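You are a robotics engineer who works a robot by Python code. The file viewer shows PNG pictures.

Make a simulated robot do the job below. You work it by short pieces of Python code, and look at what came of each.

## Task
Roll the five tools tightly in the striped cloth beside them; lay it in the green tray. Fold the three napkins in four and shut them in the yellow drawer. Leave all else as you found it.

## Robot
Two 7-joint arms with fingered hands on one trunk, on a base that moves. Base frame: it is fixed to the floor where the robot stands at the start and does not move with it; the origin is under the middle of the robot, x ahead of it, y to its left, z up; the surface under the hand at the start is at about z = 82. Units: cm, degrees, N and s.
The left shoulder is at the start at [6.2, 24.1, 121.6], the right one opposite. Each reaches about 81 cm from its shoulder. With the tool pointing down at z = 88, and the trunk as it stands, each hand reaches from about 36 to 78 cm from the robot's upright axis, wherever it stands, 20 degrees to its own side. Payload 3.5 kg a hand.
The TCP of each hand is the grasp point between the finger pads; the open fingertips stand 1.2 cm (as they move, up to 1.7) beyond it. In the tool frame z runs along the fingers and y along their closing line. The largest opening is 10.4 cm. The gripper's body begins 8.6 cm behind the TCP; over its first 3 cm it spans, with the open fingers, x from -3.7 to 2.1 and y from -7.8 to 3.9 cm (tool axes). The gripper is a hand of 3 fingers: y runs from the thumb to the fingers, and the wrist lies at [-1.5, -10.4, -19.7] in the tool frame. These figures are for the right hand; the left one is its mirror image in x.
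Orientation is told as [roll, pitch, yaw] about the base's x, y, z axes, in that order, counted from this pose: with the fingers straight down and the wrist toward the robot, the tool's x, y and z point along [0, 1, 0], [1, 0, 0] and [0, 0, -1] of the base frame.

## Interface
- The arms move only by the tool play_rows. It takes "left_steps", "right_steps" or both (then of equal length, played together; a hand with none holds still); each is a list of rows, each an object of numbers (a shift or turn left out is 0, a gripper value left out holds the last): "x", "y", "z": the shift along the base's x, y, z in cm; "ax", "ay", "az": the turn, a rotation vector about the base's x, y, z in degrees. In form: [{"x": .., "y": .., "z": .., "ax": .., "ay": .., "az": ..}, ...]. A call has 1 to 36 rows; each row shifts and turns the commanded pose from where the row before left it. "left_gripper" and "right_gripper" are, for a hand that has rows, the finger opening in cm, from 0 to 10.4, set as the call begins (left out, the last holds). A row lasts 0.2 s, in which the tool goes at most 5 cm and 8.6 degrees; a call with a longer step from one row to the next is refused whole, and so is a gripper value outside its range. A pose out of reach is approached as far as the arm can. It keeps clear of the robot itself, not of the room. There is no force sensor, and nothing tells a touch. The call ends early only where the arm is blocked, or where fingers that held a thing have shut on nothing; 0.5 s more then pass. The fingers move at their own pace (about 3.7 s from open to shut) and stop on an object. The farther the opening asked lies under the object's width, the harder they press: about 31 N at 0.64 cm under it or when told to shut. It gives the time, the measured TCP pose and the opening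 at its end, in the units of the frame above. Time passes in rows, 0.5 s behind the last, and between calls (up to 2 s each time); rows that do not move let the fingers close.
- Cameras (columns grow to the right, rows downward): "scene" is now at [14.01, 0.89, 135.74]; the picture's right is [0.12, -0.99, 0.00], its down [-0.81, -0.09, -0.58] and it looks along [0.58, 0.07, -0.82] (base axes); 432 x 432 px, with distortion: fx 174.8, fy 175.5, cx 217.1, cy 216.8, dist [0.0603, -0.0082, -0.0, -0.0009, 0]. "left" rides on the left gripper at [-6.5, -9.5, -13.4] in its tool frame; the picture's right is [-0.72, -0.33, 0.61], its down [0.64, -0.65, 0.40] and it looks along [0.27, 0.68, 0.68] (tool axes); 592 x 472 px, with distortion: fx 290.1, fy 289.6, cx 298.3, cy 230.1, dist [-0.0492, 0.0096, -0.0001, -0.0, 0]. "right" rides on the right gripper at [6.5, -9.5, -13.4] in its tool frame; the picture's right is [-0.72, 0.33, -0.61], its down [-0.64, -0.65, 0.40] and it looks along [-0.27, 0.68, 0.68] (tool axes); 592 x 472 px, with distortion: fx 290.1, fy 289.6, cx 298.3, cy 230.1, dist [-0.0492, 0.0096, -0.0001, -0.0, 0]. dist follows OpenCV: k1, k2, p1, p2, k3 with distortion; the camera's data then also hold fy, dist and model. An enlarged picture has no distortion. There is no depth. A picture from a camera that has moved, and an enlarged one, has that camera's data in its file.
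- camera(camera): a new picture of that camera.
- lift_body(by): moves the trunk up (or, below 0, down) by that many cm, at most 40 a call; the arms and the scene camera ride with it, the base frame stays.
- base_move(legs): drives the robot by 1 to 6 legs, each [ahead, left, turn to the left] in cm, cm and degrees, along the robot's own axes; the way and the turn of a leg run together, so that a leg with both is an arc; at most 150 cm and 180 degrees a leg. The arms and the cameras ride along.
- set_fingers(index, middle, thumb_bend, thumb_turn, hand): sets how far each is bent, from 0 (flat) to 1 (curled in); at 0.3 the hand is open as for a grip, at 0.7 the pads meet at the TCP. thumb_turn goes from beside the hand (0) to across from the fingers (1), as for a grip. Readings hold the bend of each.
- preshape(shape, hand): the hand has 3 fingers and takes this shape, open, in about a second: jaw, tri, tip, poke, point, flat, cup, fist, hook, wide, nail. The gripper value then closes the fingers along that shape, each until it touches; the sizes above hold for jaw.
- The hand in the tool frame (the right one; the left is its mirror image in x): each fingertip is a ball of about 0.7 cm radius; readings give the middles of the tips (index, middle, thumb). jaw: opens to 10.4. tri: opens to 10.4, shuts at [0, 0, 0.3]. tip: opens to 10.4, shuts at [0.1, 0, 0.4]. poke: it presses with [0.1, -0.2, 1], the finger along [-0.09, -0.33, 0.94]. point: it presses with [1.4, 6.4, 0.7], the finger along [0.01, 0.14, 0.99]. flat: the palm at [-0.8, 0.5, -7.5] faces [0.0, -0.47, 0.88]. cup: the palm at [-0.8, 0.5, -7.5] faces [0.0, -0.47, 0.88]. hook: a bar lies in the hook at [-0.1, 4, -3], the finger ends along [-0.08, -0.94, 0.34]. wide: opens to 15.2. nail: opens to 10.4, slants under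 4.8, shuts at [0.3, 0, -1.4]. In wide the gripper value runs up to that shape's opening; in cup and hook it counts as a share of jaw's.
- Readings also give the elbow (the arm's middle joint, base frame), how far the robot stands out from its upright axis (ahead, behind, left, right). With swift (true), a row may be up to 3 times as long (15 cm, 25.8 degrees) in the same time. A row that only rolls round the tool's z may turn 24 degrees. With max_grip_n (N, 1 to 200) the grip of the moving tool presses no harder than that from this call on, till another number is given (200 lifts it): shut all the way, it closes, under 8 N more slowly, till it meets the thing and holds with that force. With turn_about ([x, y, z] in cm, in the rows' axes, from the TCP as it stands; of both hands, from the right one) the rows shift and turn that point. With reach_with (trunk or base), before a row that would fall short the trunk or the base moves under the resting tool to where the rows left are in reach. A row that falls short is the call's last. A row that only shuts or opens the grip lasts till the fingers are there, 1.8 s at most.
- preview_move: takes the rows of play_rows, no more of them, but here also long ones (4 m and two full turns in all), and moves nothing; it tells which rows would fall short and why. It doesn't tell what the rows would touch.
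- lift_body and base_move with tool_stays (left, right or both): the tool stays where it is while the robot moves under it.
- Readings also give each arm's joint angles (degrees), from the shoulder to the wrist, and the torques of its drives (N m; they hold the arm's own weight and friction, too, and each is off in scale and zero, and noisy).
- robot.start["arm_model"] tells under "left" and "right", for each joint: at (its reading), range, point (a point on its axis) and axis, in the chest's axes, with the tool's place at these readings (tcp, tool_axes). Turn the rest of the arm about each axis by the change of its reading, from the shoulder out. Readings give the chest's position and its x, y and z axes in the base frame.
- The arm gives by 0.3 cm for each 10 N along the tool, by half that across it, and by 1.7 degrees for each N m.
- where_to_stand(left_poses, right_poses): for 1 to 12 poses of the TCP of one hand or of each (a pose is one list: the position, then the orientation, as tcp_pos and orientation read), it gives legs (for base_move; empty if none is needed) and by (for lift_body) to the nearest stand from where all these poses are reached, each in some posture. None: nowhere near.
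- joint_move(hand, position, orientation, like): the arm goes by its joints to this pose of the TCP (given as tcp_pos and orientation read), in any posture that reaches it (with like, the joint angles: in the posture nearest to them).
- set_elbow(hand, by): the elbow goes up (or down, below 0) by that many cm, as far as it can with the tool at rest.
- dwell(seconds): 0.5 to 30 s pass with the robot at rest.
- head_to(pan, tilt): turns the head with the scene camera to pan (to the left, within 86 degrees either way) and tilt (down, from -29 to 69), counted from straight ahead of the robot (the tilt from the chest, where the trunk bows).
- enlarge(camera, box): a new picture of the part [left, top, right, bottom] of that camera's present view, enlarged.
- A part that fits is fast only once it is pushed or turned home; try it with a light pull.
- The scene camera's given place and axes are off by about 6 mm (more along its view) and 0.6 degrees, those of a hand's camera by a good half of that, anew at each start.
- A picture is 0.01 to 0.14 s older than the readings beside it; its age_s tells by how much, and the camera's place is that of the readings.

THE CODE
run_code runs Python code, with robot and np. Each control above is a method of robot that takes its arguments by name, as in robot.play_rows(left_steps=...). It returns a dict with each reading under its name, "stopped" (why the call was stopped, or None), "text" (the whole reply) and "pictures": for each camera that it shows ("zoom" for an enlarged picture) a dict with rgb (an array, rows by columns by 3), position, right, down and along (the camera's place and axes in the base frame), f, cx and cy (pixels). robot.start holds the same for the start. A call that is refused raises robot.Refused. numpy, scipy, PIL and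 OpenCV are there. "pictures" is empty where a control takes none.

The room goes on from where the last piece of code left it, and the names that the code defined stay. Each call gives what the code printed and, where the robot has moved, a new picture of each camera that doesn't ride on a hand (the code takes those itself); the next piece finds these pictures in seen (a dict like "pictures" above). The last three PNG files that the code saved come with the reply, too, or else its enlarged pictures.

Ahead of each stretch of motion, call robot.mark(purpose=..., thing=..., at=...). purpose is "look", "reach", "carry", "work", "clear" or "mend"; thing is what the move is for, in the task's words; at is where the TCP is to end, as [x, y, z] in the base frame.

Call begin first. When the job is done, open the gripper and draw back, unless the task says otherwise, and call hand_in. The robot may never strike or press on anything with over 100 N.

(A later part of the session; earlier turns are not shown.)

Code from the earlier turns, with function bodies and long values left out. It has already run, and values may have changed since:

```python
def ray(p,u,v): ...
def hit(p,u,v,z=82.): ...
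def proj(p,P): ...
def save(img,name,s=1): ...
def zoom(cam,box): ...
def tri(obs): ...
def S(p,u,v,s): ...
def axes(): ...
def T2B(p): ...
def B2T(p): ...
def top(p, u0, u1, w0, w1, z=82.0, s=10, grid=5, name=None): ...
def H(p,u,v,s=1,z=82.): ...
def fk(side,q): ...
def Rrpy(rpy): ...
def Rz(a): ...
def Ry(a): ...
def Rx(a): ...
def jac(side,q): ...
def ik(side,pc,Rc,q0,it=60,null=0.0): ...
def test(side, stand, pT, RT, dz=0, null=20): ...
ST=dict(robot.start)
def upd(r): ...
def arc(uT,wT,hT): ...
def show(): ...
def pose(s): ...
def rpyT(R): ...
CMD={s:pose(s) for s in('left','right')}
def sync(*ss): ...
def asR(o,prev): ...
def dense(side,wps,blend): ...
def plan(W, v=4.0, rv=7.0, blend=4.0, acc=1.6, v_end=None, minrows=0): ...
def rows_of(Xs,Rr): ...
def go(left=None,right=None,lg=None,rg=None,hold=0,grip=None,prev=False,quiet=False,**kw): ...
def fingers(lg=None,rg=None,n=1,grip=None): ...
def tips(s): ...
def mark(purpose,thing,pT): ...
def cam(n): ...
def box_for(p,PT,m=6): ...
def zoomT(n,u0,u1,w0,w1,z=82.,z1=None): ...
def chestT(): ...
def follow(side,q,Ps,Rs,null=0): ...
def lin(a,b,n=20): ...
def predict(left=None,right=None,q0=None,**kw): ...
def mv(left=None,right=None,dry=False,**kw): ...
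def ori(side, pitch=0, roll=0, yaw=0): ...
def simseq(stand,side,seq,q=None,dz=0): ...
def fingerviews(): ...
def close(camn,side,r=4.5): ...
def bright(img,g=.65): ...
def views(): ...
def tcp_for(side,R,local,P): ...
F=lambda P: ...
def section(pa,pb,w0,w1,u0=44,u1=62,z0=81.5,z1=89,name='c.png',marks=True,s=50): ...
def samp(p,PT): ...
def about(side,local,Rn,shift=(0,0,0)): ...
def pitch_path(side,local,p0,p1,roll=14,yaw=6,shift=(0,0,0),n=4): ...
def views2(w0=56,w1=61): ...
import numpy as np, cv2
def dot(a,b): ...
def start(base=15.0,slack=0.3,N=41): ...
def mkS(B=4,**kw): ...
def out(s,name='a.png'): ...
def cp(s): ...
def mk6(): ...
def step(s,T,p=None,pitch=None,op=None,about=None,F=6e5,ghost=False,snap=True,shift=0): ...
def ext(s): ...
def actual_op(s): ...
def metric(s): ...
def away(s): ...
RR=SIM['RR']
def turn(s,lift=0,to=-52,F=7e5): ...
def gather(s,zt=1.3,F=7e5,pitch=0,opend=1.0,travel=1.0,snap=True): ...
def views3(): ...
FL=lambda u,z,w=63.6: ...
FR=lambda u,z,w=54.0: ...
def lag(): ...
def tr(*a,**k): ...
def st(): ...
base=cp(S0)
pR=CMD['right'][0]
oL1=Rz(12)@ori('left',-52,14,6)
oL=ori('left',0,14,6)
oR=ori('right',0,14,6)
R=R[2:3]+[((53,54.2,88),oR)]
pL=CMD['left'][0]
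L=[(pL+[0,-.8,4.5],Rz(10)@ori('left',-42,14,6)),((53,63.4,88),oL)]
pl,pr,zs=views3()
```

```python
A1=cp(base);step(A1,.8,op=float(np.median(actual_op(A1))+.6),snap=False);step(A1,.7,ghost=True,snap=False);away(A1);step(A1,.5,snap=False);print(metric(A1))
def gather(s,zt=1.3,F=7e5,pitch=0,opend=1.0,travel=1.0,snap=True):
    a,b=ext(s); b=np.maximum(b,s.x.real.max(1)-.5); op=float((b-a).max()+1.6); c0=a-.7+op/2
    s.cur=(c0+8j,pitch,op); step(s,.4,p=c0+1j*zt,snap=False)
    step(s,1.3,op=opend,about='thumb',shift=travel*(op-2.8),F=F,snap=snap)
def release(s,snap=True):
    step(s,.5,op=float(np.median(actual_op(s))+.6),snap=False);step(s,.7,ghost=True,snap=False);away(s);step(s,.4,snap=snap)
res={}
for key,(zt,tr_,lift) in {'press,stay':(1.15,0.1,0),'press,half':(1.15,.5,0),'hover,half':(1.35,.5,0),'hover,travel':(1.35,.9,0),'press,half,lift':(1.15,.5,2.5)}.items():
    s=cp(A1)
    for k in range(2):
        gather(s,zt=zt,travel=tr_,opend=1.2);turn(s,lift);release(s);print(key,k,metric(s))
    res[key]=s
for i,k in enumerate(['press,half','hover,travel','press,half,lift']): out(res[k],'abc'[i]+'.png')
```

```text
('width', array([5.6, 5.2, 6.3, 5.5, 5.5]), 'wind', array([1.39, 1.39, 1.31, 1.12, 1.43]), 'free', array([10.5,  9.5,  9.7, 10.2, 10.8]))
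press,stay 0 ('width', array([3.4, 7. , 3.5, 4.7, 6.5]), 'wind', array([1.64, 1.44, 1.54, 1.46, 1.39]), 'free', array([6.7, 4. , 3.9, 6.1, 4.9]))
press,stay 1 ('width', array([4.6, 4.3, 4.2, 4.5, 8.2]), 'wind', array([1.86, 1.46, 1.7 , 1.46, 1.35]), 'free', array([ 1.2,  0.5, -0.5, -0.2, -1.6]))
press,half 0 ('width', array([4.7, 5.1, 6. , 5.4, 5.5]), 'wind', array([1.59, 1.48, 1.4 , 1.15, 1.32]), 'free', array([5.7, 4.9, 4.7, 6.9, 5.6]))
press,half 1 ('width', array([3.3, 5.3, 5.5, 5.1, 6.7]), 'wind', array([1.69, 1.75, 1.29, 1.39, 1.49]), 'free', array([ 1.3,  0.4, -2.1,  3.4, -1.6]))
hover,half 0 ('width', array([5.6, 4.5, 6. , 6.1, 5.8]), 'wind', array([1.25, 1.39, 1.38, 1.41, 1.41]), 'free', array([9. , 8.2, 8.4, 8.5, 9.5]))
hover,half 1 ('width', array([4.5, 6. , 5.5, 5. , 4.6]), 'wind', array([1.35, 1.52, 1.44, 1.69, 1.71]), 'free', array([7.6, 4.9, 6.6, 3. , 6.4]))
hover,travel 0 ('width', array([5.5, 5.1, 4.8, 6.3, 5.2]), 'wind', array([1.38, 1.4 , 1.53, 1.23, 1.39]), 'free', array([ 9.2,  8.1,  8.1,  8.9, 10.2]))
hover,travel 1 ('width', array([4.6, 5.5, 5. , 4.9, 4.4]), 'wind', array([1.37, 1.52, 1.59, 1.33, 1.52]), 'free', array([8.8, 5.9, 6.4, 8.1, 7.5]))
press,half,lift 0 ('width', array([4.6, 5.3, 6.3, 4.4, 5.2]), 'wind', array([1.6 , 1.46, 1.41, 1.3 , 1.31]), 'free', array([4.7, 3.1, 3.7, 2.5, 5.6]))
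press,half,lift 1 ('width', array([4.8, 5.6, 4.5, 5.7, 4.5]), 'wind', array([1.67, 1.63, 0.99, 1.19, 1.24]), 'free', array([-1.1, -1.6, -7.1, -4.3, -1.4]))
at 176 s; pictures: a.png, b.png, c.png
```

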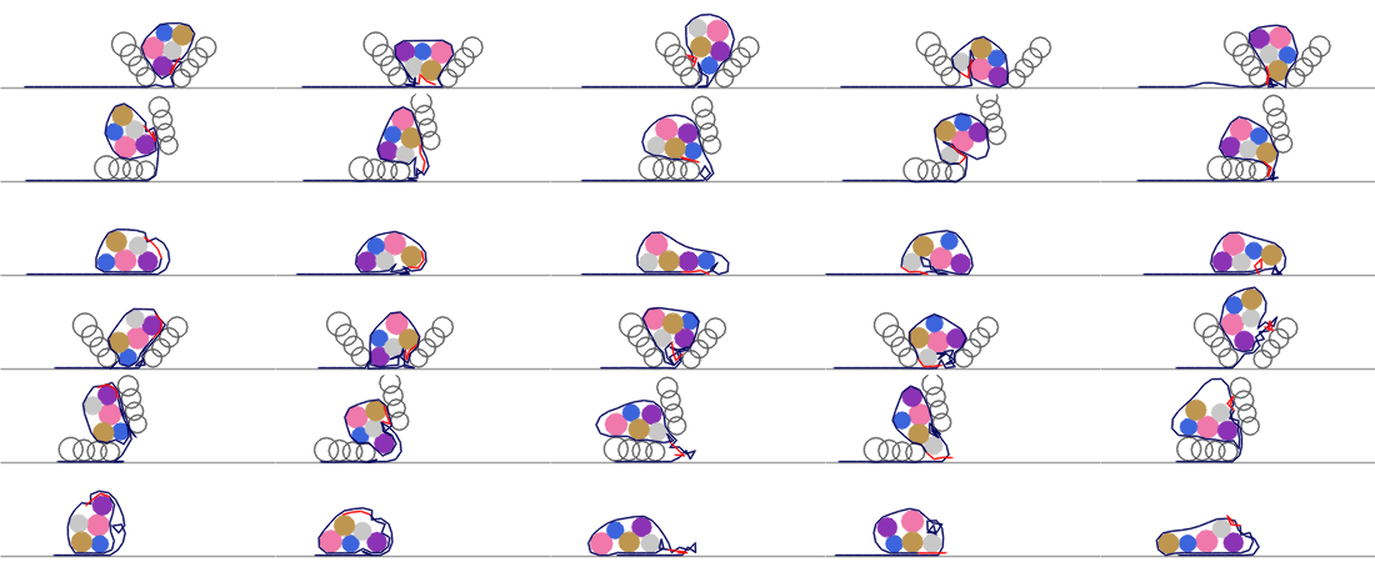

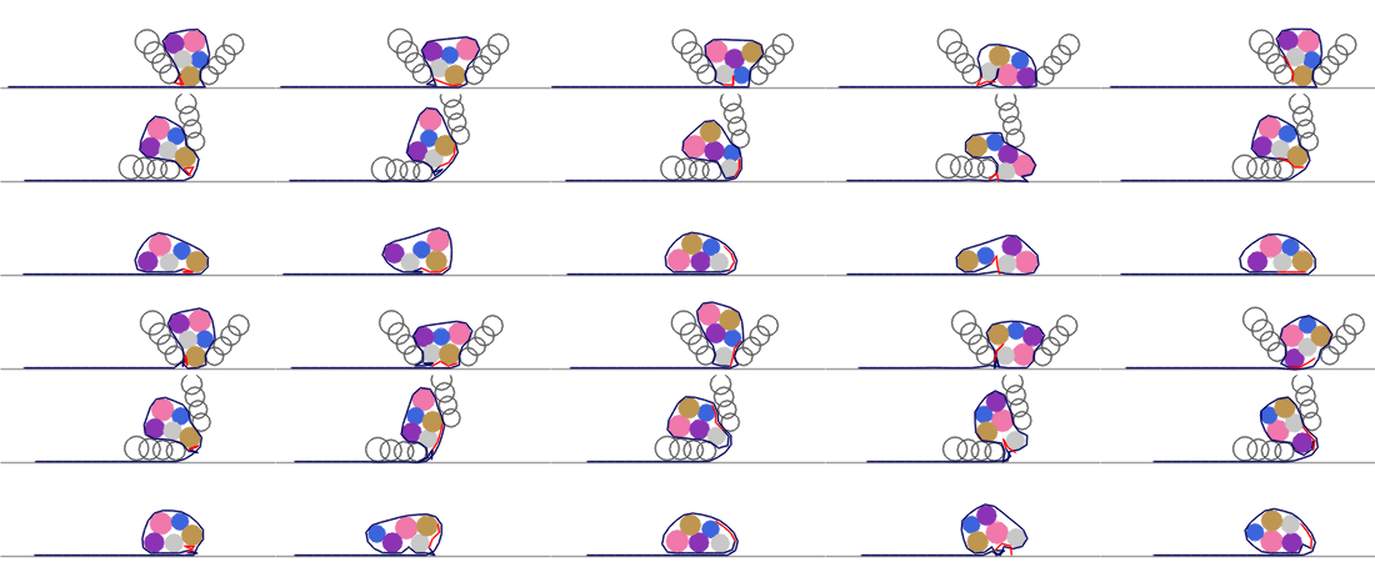

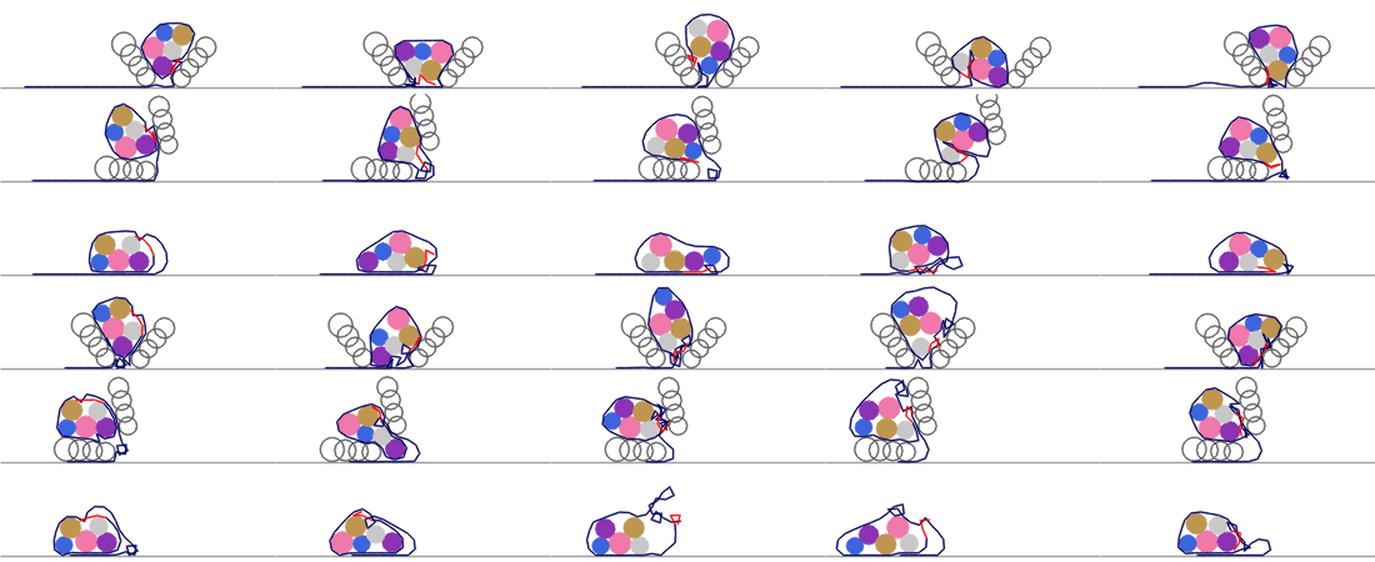

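```python
A2=cp(A1);gather(A2,zt=1.35,travel=.8,opend=1.2,snap=False);turn(A2,0);release(A2);print(metric(A2));A2.fr=[]
def pinchroll(s,p0=25,p1=-40,F=3e5,adv=1.5,zc=2.25,lift=.6):
    a,b=ext(s);cc=(a+b)/2; s.cur=(cc+8j,p0,7.); step(s,.4,p=cc+1j*(zc+.5),snap=False); step(s,.8,op=3.2,p=cc+1j*zc,F=F)
    step(s,1.2,pitch=p1,shift=-adv+1j*lift,F=F); step(s,.6,op=5.5,pitch=p1+12,shift=-.6+.3j,F=F,snap=False); step(s,.6,pitch=0,shift=4j,op=7,snap=False);away(s);step(s,.3)
def pushroll(s,z=3.0,d=7):
    a,b=ext(s); top_=(s.c.imag+RR).max(1)+.3; s.cur=(b-.3-2.6+9j,15.,4.); f0=(2.75-.35j)*np.exp(-1j*np.radians(15))
    step(s,.5,p=b-.8+1j*(top_-.5)-f0,snap=True);step(s,.6,p=b-3.3+1j*(top_+.35)-f0,snap=False);step(s,1.0,shift=-d+2.5,snap=True);step(s,.3,shift=3j,snap=False);away(s);step(s,.3)
s=cp(A2)
for k in range(2): pinchroll(s);print('pinch',metric(s))
out(s,'a.png')
s=cp(A2)
for k in range(2): pushroll(s);print('push',metric(s))
out(s,'b.png')
s=cp(A1)
for k in range(2): pinchroll(s);print('pinch untightened',metric(s))
out(s,'c.png')
```

```text
('width', array([5.5, 5.1, 5.2, 5.9, 5.9]), 'wind', array([1.36, 1.4 , 1.44, 1.34, 1.38]), 'free', array([9.3, 7.5, 8.4, 8.9, 9.8]))
pinch ('width', array([5.6, 5.4, 4.8, 6.7, 5.4]), 'wind', array([1.37, 1.5 , 1.68, 1.43, 1.4 ]), 'free', array([7.7, 6.2, 5.9, 7.9, 9. ]))
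pinch ('width', array([6.1, 4.6, 5.1, 6.6, 5.4]), 'wind', array([1.37, 1.58, 2.  , 1.43, 1.42]), 'free', array([6.8, 4.4, 2.9, 7.5, 9.2]))
push ('width', array([5.5, 5.6, 5. , 6.5, 5.8]), 'wind', array([1.4 , 1.46, 1.46, 1.42, 1.5 ]), 'free', array([7.7, 6.9, 7. , 8. , 7. ]))
push ('width', array([5.8, 5.9, 5.7, 5.4, 5.9]), 'wind', array([1.43, 1.51, 1.48, 1.48, 1.57]), 'free', array([6.6, 5.7, 5.7, 5.4, 5.6]))
pinch untightened ('width', array([5.9, 5.1, 5.9, 5.8, 5.5]), 'wind', array([1.46, 1.49, 1.27, 1.18, 1.6 ]), 'free', array([9.7, 7.6, 9.7, 9.6, 9.3]))
pinch untightened ('width', array([5.9, 5.6, 6.9, 5.7, 6.1]), 'wind', array([1.42, 1.41, 1.4 , 1.31, 1.58]), 'free', array([9.2, 6.8, 7.6, 8.4, 7.9]))
at 176 s; pictures: a.png, b.png, c.png
```

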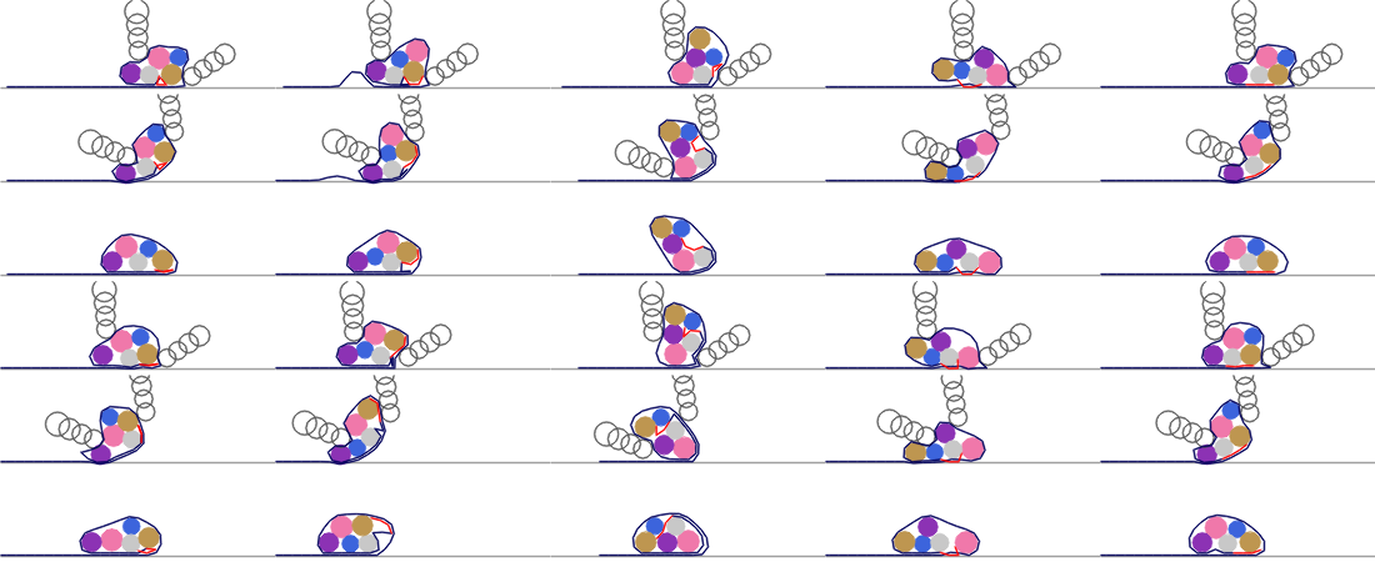

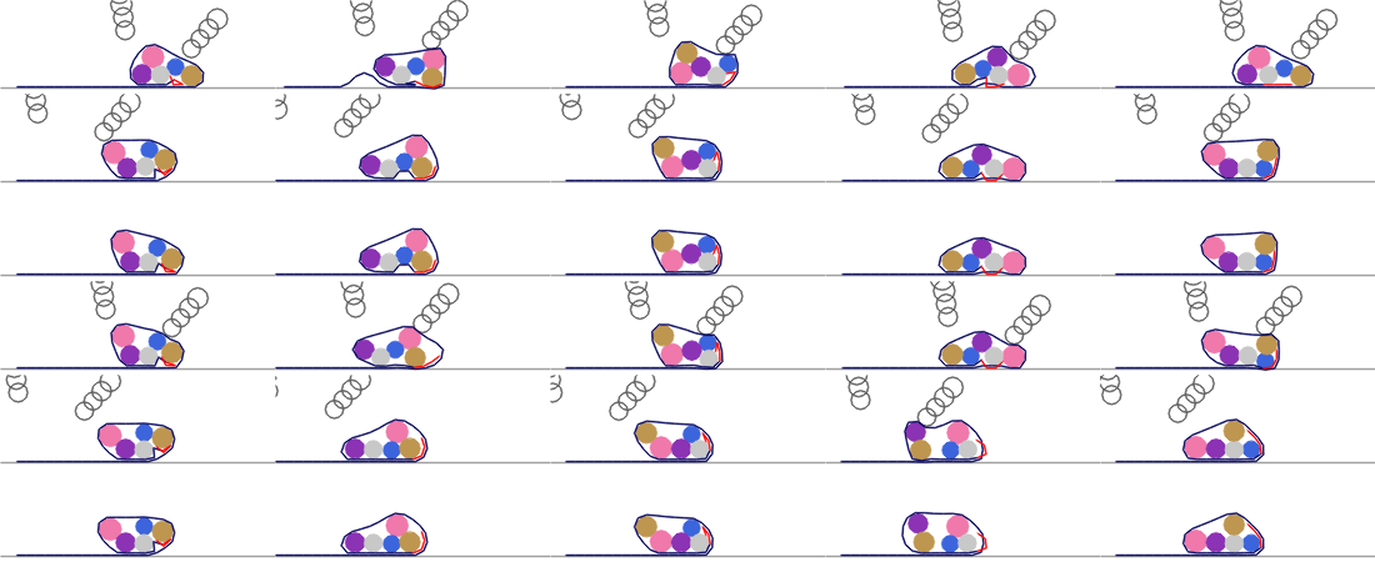

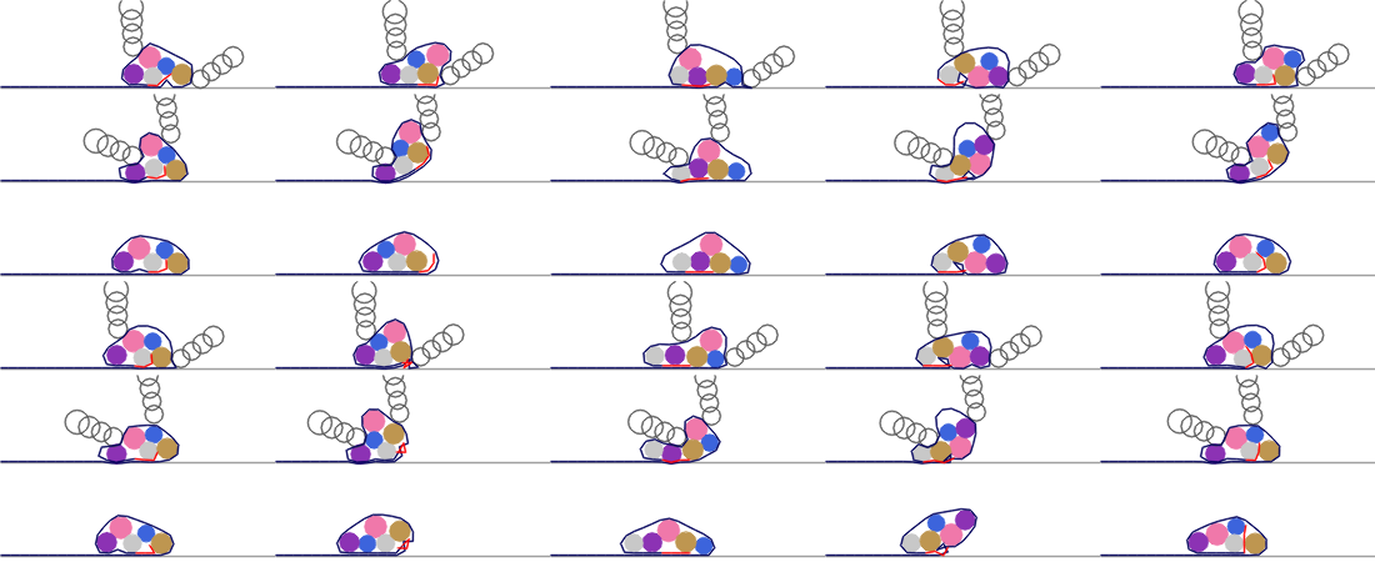

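```python
def cycle(s,zt=1.15,op1=4.5,travel=0.,opm=3.0,ope=1.6,F=6e5,gap=.7):
    a,b=ext(s); b=np.maximum(b,s.x.real.max(1)-.5); op=float((b-a).max()+.9+gap); c0=a-gap+op/2
    s.cur=(c0+8j,0,op); step(s,.4,p=c0+1j*zt,snap=False)
    step(s,.9,op=op1,about='thumb',shift=travel*(op-op1),F=F)
    step(s,.7,pitch=-28,op=opm,about='thumb',F=F,snap=False);step(s,.7,pitch=-52,op=ope,about='thumb',F=F)
    release(s)
def crease(s):
    u=np.diff(s.x,axis=1); return (np.abs(np.angle(u[:,1:]/u[:,:-1]))>1.3).sum(1)
res={}
for key,kw in {'A':dict(op1=4.6,opm=3.2),'B':dict(op1=3.4,opm=2.4,ope=1.3),'C':dict(zt=1.3,op1=3.4,opm=2.4,ope=1.3,travel=.5),'D':dict(zt=1.3,op1=4.6,opm=3.2,travel=.5),'E':dict(op1=5.2,opm=4,ope=2.4)}.items():
    s=cp(A1)
    for k in range(2): cycle(s,**kw);print(key,k,metric(s),crease(s))
    res[key]=s
for i,k in enumerate('ABD'): out(res[k],'abc'[i]+'.png')
```

```text
A 0 ('width', array([5.8, 5.6, 6.8, 4.6, 5.4]), 'wind', array([1.52, 1.63, 1.45, 1.47, 1.48]), 'free', array([6.5, 4.9, 6.5, 6.6, 5.7])) [0 0 1 4 0]
A 1 ('width', array([5.5, 5.5, 7.7, 5. , 6.9]), 'wind', array([1.44, 1.89, 1.47, 1.5 , 1.41]), 'free', array([ 1.8,  0.2,  1.4,  3.1, -1.8])) [0 0 0 5 0]
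B 0 ('width', array([3.4, 5. , 5. , 6.2, 8.3]), 'wind', array([1.65, 1.41, 1.43, 1.43, 1.41]), 'free', array([6.8, 3.5, 5.2, 6. , 4.9])) [1 0 0 0 0]
B 1 ('width', array([4.6, 7.7, 5.8, 4.7, 6.2]), 'wind', array([1.91, 1.21, 1.46, 1.48, 1.56]), 'free', array([ 1.2, -3.3, -0.4,  1.3, -0.4])) [1 1 8 6 3]
C 0 ('width', array([5.2, 4.4, 5. , 4.6, 5.6]), 'wind', array([1.42, 1.44, 1.44, 1.11, 1.47]), 'free', array([8.5, 8.7, 8.6, 7.6, 8.1])) [2 2 0 6 0]
C 1 ('width', array([4.7, 4.6, 4.9, 3.9, 5.7]), 'wind', array([1.5 , 1.6 , 1.71, 1.04, 1.59]), 'free', array([ 6.1,  5.4,  6.1, -3.9,  4.9])) [2 2 0 5 0]
D 0 ('width', array([6.3, 6.7, 5.5, 5.3, 4.9]), 'wind', array([1.48, 1.51, 1.44, 1.32, 1.44]), 'free', array([5.6, 4.2, 8.2, 7.4, 9.2])) [0 0 0 3 0]
D 1 ('width', array([5.9, 5.6, 6.2, 5.8, 4.9]), 'wind', array([1.48, 1.79, 1.52, 1.56, 1.63]), 'free', array([1.1, 2.3, 4.3, 3.8, 6.6])) [2 0 0 1 0]
E 0 ('width', array([4.5, 6.1, 6.4, 4.3, 5.4]), 'wind', array([1.39, 1.53, 1.4 , 1.41, 1.51]), 'free', array([9.9, 5.9, 7.5, 7.5, 7.6])) [0 0 0 3 0]
E 1 ('width', array([5.4, 5.5, 4.8, 4.4, 5. ]), 'wind', array([1.53, 1.74, 1.43, 1.54, 1.67]), 'free', array([6.9, 2. , 5.5, 5.2, 4.9])) [0 0 1 3 0]
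at 176 s; pictures: a.png, b.png, c.png
```

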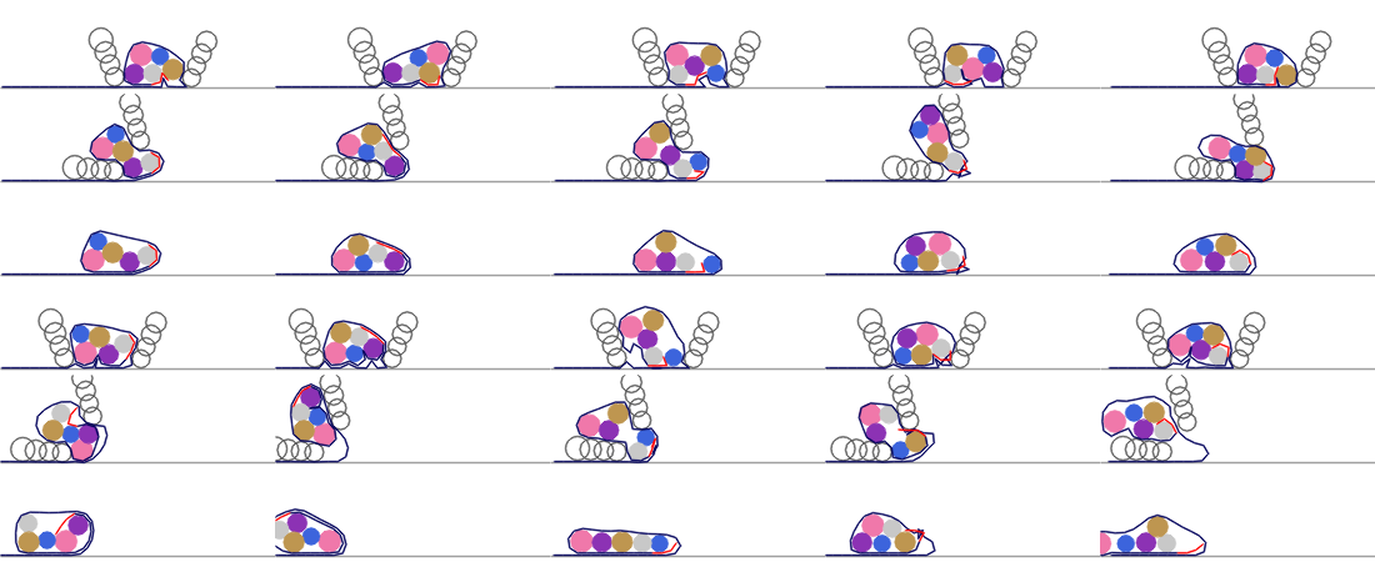

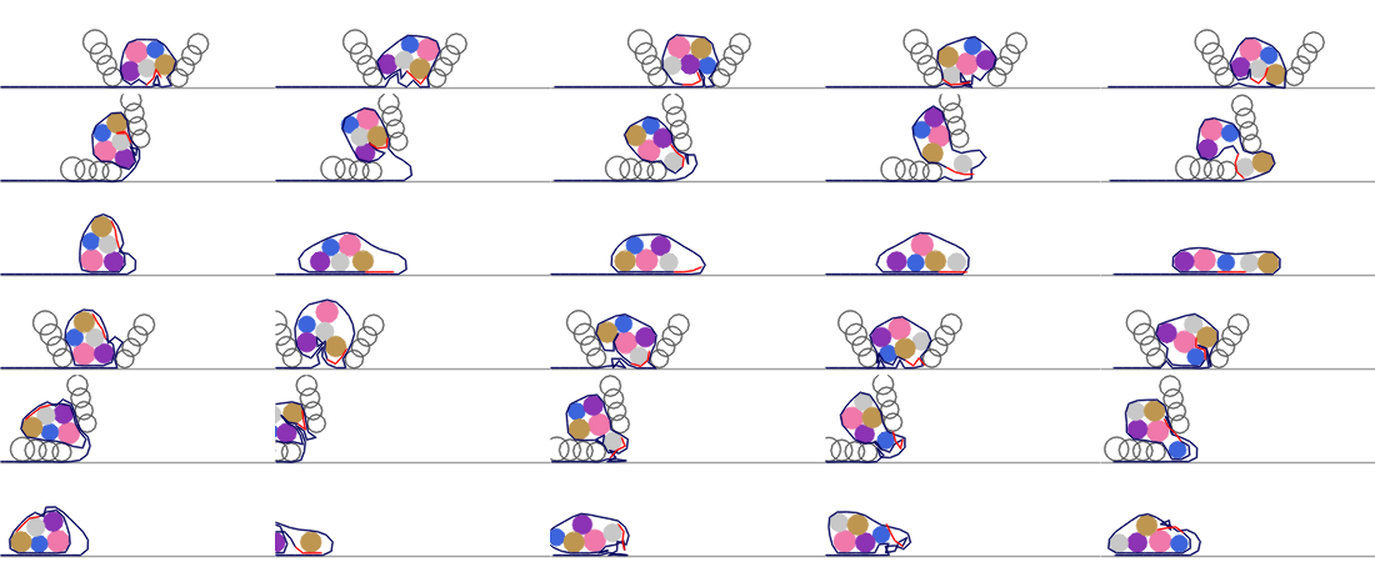

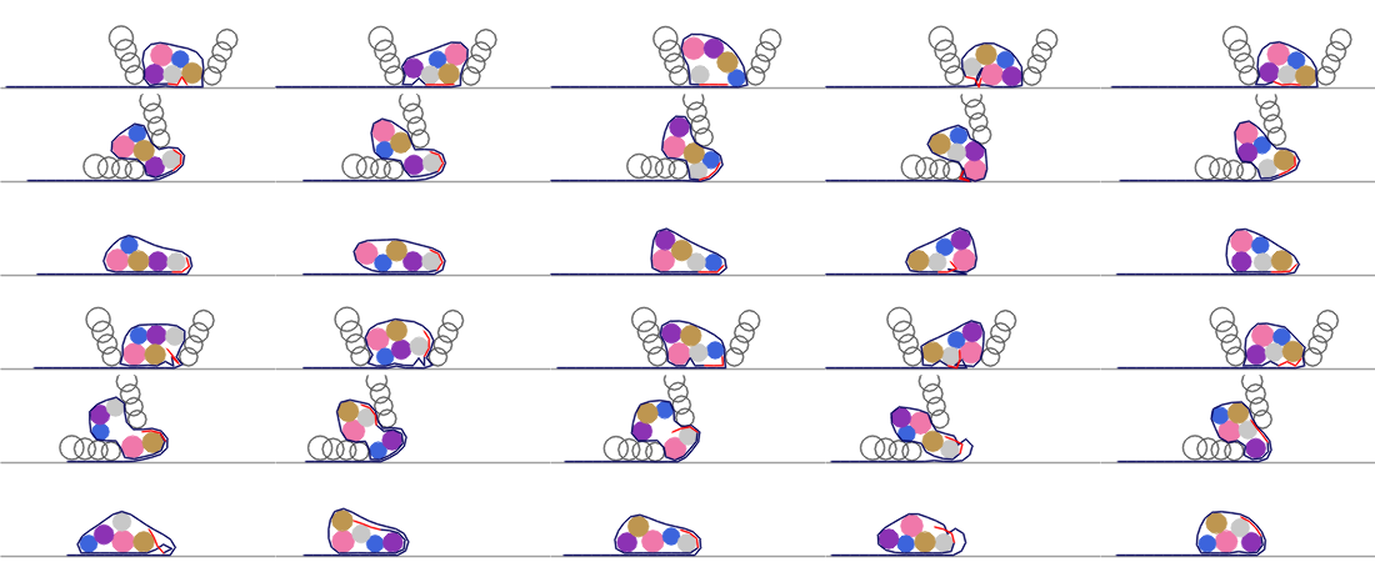

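```python
import inspect
show()
ps=cam('scene')
top(ps,36,70,40,80,84,16,True,'top_scene.png')
views2()
```

```text
t 175.9 stop None | base [ 7.1 43. ] 13.2 out [58.0, 24.0, 41.0, 36.0] chest [ 11.   43.9 121.8]
  left [52.99 63.44 88.06] [-14.2  -0.1  -5.8] w 8.5 [0.38, 0.38, 0.37, 0.99] elb [19. 81. 97.] q [ 32.  22. -31. 108.  33. -76.  24.]
  right [53.   54.23 88.03] [14.1 -0.1  6.2] w 8.46 [0.38, 0.38, 0.37, 0.98] elb [ 40.  20. 100.] q [ 49.  17. -66. 108.  12. -88.  82.]
at 176 s; pictures: a.png, b.png, c.png
```

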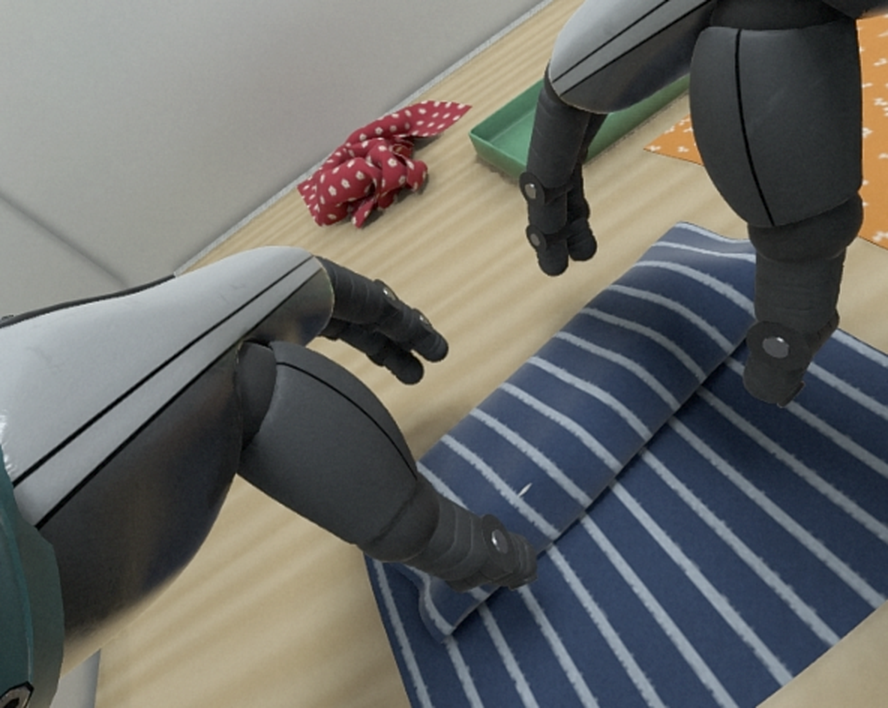

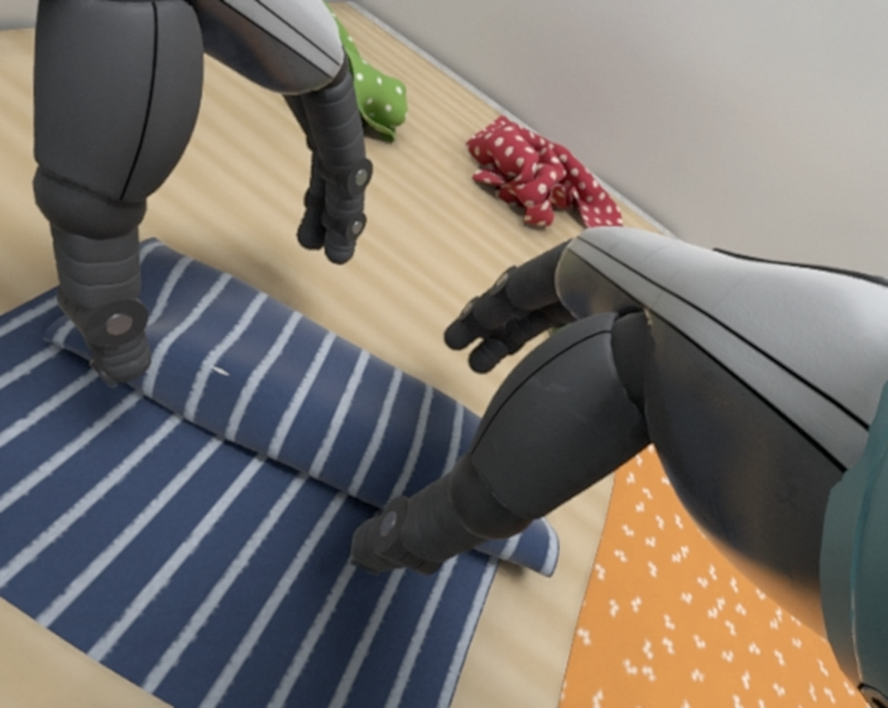

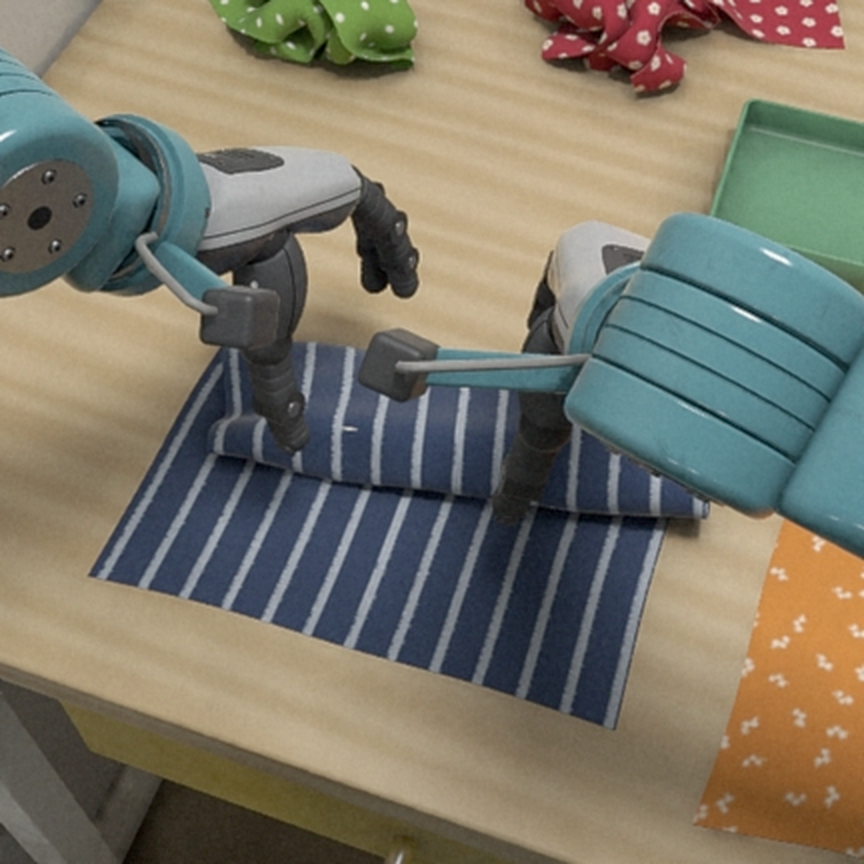

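```python
import dis
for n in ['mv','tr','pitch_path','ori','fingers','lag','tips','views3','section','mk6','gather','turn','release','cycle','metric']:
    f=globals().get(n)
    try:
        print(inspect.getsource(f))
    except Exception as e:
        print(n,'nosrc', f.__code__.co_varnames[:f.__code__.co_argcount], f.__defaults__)
pl=cam('left');pr=cam('right')
section(pl,pr,56,61,42,62,'c.png')
ps=cam('scene')
top(ps,36,64,42,78,84,24,2,'a.png')
print(tips('left'),tips('right'))
```

```text
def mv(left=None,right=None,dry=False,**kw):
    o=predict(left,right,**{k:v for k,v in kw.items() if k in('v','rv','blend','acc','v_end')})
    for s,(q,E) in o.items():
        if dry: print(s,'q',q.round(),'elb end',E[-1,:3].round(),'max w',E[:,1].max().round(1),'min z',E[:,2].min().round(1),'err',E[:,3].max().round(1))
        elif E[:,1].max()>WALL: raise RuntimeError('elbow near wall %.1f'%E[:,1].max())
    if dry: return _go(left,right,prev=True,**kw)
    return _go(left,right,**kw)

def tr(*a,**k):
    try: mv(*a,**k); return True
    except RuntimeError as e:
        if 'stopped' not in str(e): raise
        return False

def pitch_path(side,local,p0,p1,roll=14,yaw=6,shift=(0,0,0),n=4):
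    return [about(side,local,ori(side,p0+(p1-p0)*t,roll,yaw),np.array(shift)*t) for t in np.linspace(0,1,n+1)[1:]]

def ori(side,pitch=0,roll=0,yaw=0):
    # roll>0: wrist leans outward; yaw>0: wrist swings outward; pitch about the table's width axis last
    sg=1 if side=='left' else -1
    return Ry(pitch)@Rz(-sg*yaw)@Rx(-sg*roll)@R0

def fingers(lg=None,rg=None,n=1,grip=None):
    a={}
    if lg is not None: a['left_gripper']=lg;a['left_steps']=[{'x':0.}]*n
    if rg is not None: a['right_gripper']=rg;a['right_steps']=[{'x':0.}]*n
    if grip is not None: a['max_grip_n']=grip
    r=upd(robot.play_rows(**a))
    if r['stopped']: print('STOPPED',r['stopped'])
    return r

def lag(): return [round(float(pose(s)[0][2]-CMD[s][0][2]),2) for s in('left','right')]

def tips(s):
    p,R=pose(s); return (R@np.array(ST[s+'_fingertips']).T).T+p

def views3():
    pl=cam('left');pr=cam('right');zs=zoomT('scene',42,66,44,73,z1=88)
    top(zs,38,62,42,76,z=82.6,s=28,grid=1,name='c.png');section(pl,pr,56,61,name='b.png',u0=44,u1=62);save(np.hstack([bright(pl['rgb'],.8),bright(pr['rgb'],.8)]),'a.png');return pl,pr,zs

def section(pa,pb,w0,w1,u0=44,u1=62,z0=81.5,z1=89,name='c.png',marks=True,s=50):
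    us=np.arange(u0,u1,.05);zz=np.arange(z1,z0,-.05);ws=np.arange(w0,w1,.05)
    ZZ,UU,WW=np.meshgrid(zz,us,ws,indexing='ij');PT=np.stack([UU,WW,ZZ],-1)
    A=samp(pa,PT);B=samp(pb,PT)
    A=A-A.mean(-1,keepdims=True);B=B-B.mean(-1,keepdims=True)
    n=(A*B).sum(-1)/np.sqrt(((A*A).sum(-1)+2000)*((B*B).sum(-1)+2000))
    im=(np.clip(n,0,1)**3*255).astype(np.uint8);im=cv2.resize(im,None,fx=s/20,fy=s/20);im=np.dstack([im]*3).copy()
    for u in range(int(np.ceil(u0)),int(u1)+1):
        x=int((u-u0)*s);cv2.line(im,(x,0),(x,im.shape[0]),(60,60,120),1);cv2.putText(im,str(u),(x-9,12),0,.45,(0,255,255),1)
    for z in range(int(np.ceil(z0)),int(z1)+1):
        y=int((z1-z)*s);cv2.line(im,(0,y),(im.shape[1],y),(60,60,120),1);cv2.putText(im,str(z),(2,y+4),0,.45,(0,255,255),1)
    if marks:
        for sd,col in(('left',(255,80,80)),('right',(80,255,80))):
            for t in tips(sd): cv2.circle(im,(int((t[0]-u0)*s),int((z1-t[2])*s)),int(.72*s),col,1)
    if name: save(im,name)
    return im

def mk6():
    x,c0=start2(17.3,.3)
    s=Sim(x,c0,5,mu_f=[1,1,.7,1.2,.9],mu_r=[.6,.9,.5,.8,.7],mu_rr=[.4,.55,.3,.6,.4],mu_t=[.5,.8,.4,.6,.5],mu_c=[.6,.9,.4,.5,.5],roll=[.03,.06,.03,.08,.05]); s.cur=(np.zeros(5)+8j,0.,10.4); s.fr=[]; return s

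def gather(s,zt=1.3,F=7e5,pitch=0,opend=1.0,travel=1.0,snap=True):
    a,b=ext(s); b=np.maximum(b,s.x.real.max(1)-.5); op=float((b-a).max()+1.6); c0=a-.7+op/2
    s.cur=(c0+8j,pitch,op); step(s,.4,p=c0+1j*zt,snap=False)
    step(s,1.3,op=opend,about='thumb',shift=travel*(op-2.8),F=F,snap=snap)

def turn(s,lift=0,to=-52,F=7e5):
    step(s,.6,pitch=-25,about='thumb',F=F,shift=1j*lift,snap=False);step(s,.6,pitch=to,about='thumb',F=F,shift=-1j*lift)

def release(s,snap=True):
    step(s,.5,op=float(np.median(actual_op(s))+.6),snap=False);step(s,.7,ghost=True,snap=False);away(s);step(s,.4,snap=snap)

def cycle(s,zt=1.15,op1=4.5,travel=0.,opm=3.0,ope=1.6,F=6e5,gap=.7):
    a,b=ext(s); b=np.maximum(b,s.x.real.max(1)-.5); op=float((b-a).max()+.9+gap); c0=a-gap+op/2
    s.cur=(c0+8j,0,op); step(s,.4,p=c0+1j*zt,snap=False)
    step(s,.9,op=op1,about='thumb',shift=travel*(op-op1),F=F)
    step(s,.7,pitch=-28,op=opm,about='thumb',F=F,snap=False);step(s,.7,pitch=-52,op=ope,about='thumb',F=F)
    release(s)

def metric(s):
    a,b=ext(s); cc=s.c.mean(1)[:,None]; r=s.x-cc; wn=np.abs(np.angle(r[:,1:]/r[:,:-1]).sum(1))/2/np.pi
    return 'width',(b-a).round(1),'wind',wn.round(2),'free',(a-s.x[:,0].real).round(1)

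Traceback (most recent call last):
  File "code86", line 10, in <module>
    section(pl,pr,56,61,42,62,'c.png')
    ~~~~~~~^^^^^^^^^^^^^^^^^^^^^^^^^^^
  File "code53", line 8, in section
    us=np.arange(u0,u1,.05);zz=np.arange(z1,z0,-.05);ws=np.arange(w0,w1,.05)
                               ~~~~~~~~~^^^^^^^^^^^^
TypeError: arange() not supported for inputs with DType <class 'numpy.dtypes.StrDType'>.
at 176 s; pictures: none, as the robot has not moved
```

```python
pl=cam('left');pr=cam('right')
section(pl,pr,56,61,42,62,name='c.png')
zs=zoomT('scene',38,66,44,76,z1=88)
top(zs,36,62,42,76,z=83.2,s=26,grid=1,name='a.png')
print(tips('left').round(2),tips('right').round(2))
```

```text
[[57.83 62.26 87.84]
 [57.97 63.9  87.45]
 [48.   63.8  87.72]] [[57.81 55.45 87.78]
 [57.96 53.84 87.32]
 [47.97 53.69 87.71]]
at 176 s; pictures: c.png, a.png
```

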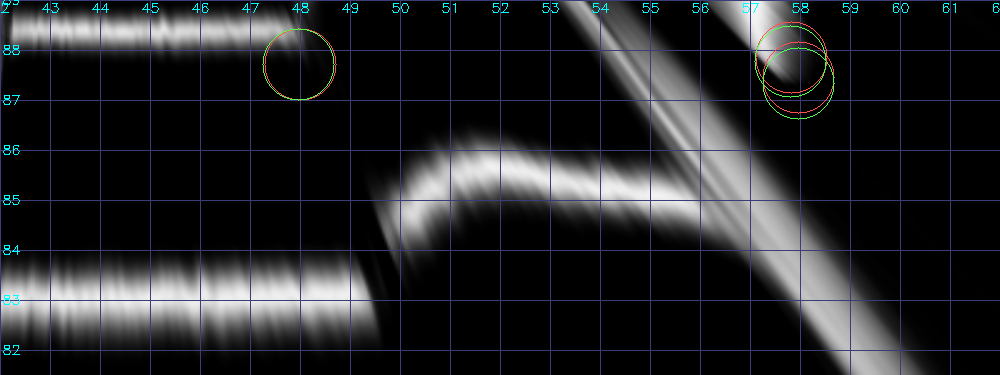

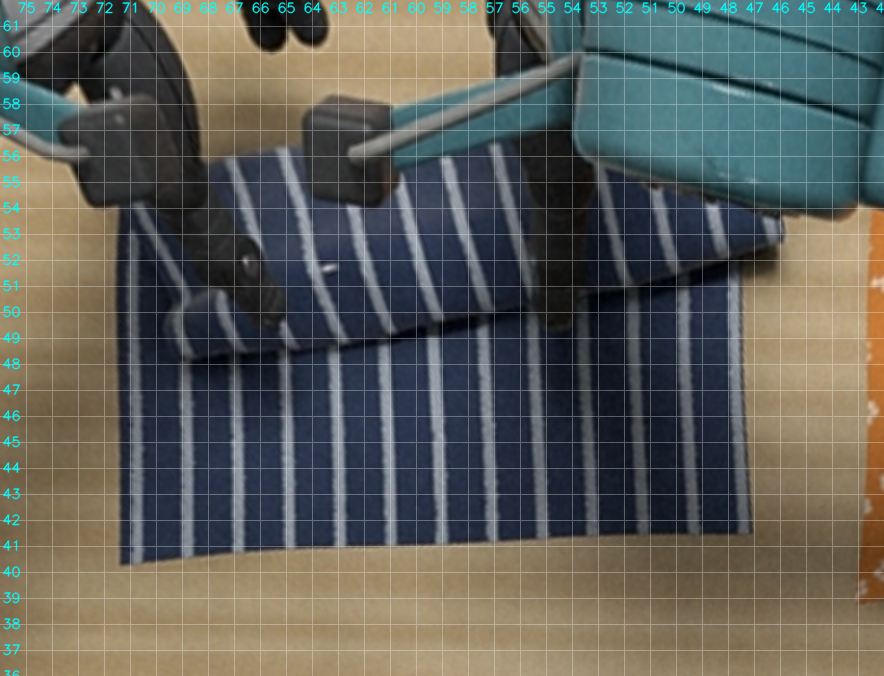

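```python
oL=ori('left',0,14,6);oR=ori('right',0,14,6)
mark('work','striped cloth roll',(52.6,58.8,83.5))
mv(left=[((53.0,63.4,83.45),oL)],right=[((53.6,54.2,83.45),oR)],v=2.0,quiet=True)
print(lag())
for op,uL,uR in((6.8,52.85,53.3),(5.1,52.7,52.9),(3.6,52.55,52.55)):
    tr(left=[((uL,63.4,83.45),oL)],right=[((uR,54.2,83.45),oR)],lg=op,rg=op,grip=6,v=.3,hold=1,quiet=True)
    print(op,ST['left_opening'] if 'left_opening' in ST else '',lag())
show()
pl,pr,zs=views3()
```

```text
[0.1, 0.07]
6.8  [0.05, 0.09]
5.1  [0.06, 0.07]
3.6  [0.13, 0.12]
t 180.3 stop None | base [ 7.1 43. ] 13.2 out [56.0, 24.0, 41.0, 36.0] chest [ 11.   43.8 121.8]
  left [52.6  63.41 83.58] [-14.3  -0.1  -5.7] w 4.07 [0.55, 0.56, 0.54, 1.0] elb [17. 80. 96.] q [ 28.  22. -32. 103.  31. -69.  22.]
  right [52.6  54.23 83.57] [14.1 -0.1  6.1] w 3.94 [0.55, 0.56, 0.54, 1.0] elb [39. 19. 99.] q [ 45.  17. -69. 103.   8. -81.  84.]
at 180 s; pictures: scene, c.png, b.png, a.png
```

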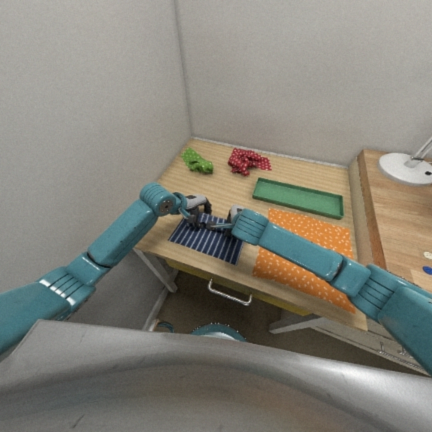

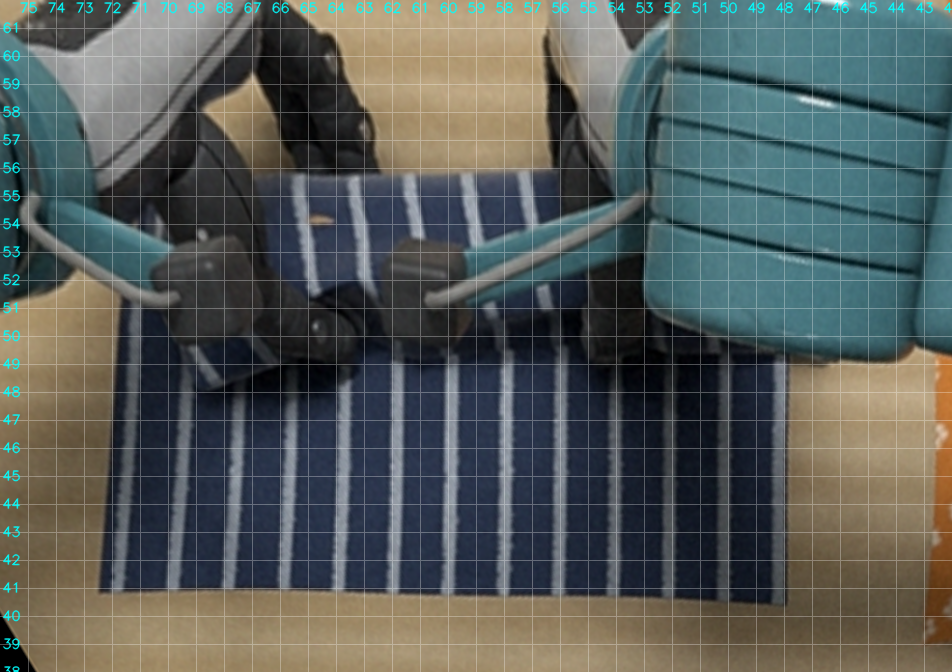

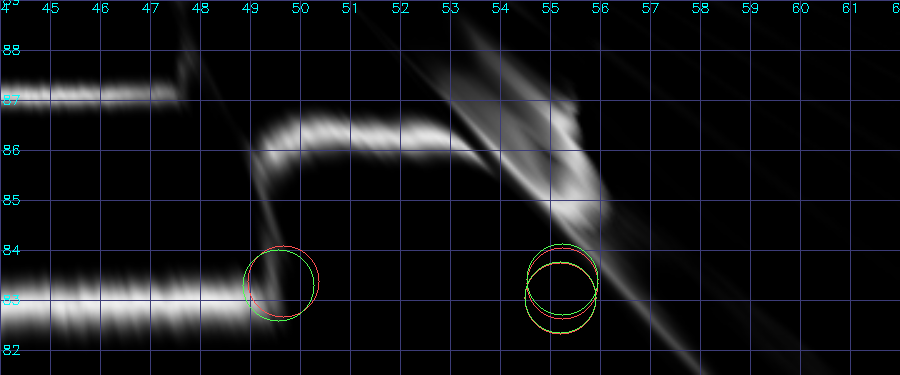

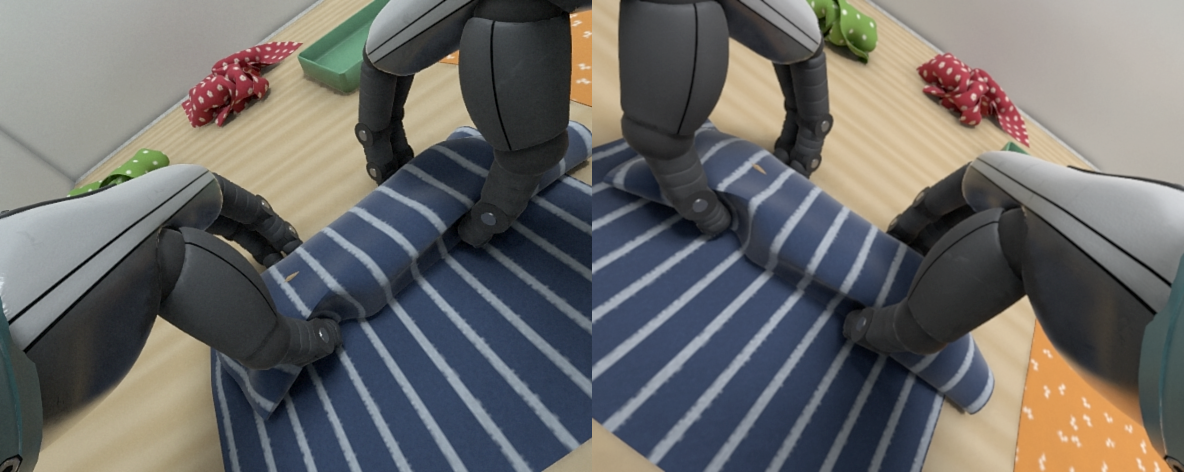

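```python
def opn(s): 
    t=np.array(ST[s+'_fingertips']); return float((t[0,1]+t[1,1])/2-t[2,1]-1.5)
print([k for k in ST.keys()])
def thumb_path(side,p0,p1,op0,op1,P0,P1,roll=14,yaw=6,n=4):
    out=[]
    for t in np.linspace(0,1,n+1)[1:]:
        Rn=ori(side,p0+(p1-p0)*t,roll,yaw);op=op0+(op1-op0)*t
        out.append((tcp_for(side,Rn,(0,-(op+1.5)/2,.3),np.array(P0)*(1-t)+np.array(P1)*t),Rn))
    return out
def thumbP(side,op):
    p,R=CMD[side]; return p+R@np.array([0,-(op+1.5)/2,.3])
PL=thumbP('left',4.07);PR=thumbP('right',3.94);print(PL,PR)
d=np.array([1.5,0,0])
mv(left=thumb_path('left',0,-28,4.07,3.3,PL,PL+d),right=thumb_path('right',0,-28,3.94,3.3,PR,PR+d),dry=True)
tr(left=thumb_path('left',0,-28,4.07,3.3,PL,PL+d),right=thumb_path('right',0,-28,3.94,3.3,PR,PR+d),lg=2.4,rg=2.4,grip=6,rv=6)
print(lag(),tips('left').round(2),tips('right').round(2))
pl,pr,zs=views3()
```

```text
['stopped', 'text', 'clock', 'left_tcp_pos', 'left_orientation', 'left_gripper_width', 'left_shape', 'left_bend', 'left_fingertips', 'left_joint angles', 'left_joint torques', 'left_elbow', 'right_tcp_pos', 'right_orientation', 'right_gripper_width', 'right_shape', 'right_bend', 'right_fingertips', 'right_joint angles', 'right_joint torques', 'right_elbow', 'trunk travel left (down, up)', 'robot x, y, heading', 'stands out', 'chest position', 'chest axes', 'head pan, tilt', 'pictures', 'arm_model', "left joints allow a turn about the tool's z of", "right joints allow a turn about the tool's z of", 'stopped in row 9 (left hand)']
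[49.7726702  63.61893278 83.15891128] [49.83731413 53.98786157 83.15891128]
left q [ 11.  24. -29. 110.  17. -36.  18.] elb end [ 9. 80. 94.] max w 80.3 min z 93.8 err 0.0
right q [ 42.  17. -81. 105. -28. -81.  93.] elb end [37. 19. 97.] max w 19.4 min z 97.5 err 0.0
7 rows: every row is in reach
left fingertips at the last pose, as now bent (base frame): [[81.4, 19.5, 85.5], [82.5, 20.8, 85.3], [78.0, 23.2, 82.9]]
right fingertips at the last pose, as now bent (base frame): [[77.3, 13.5, 85.6], [76.5, 12.0, 85.2], [72.6, 15.4, 82.9]]
t 182.3 stop None | base [ 7.1 43. ] 13.2 out [55.0, 24.0, 42.0, 36.0] chest [ 11.   43.9 121.8]
  left [53.3  63.47 84.56] [-10.7 -27.9  -6.9] w 2.6 [0.64, 0.6, 0.59, 1.0] elb [ 9. 80. 94.] q [ 11.  24. -29. 110.  17. -36.  18.]
  right [53.37 54.18 84.61] [ 10.8 -28.1   6.8] w 2.3 [0.65, 0.63, 0.6, 1.0] elb [37. 19. 98.] q [ 42.  17. -82. 104. -28. -81.  93.]
[0.02, 0.07] [[54.82 62.65 85.1 ]
 [55.42 64.29 85.02]
 [51.55 63.72 83.24]] [[54.74 54.95 85.11]
 [55.16 53.37 84.96]
 [51.83 54.15 83.63]]
at 183 s; pictures: scene, c.png, b.png, a.png
```

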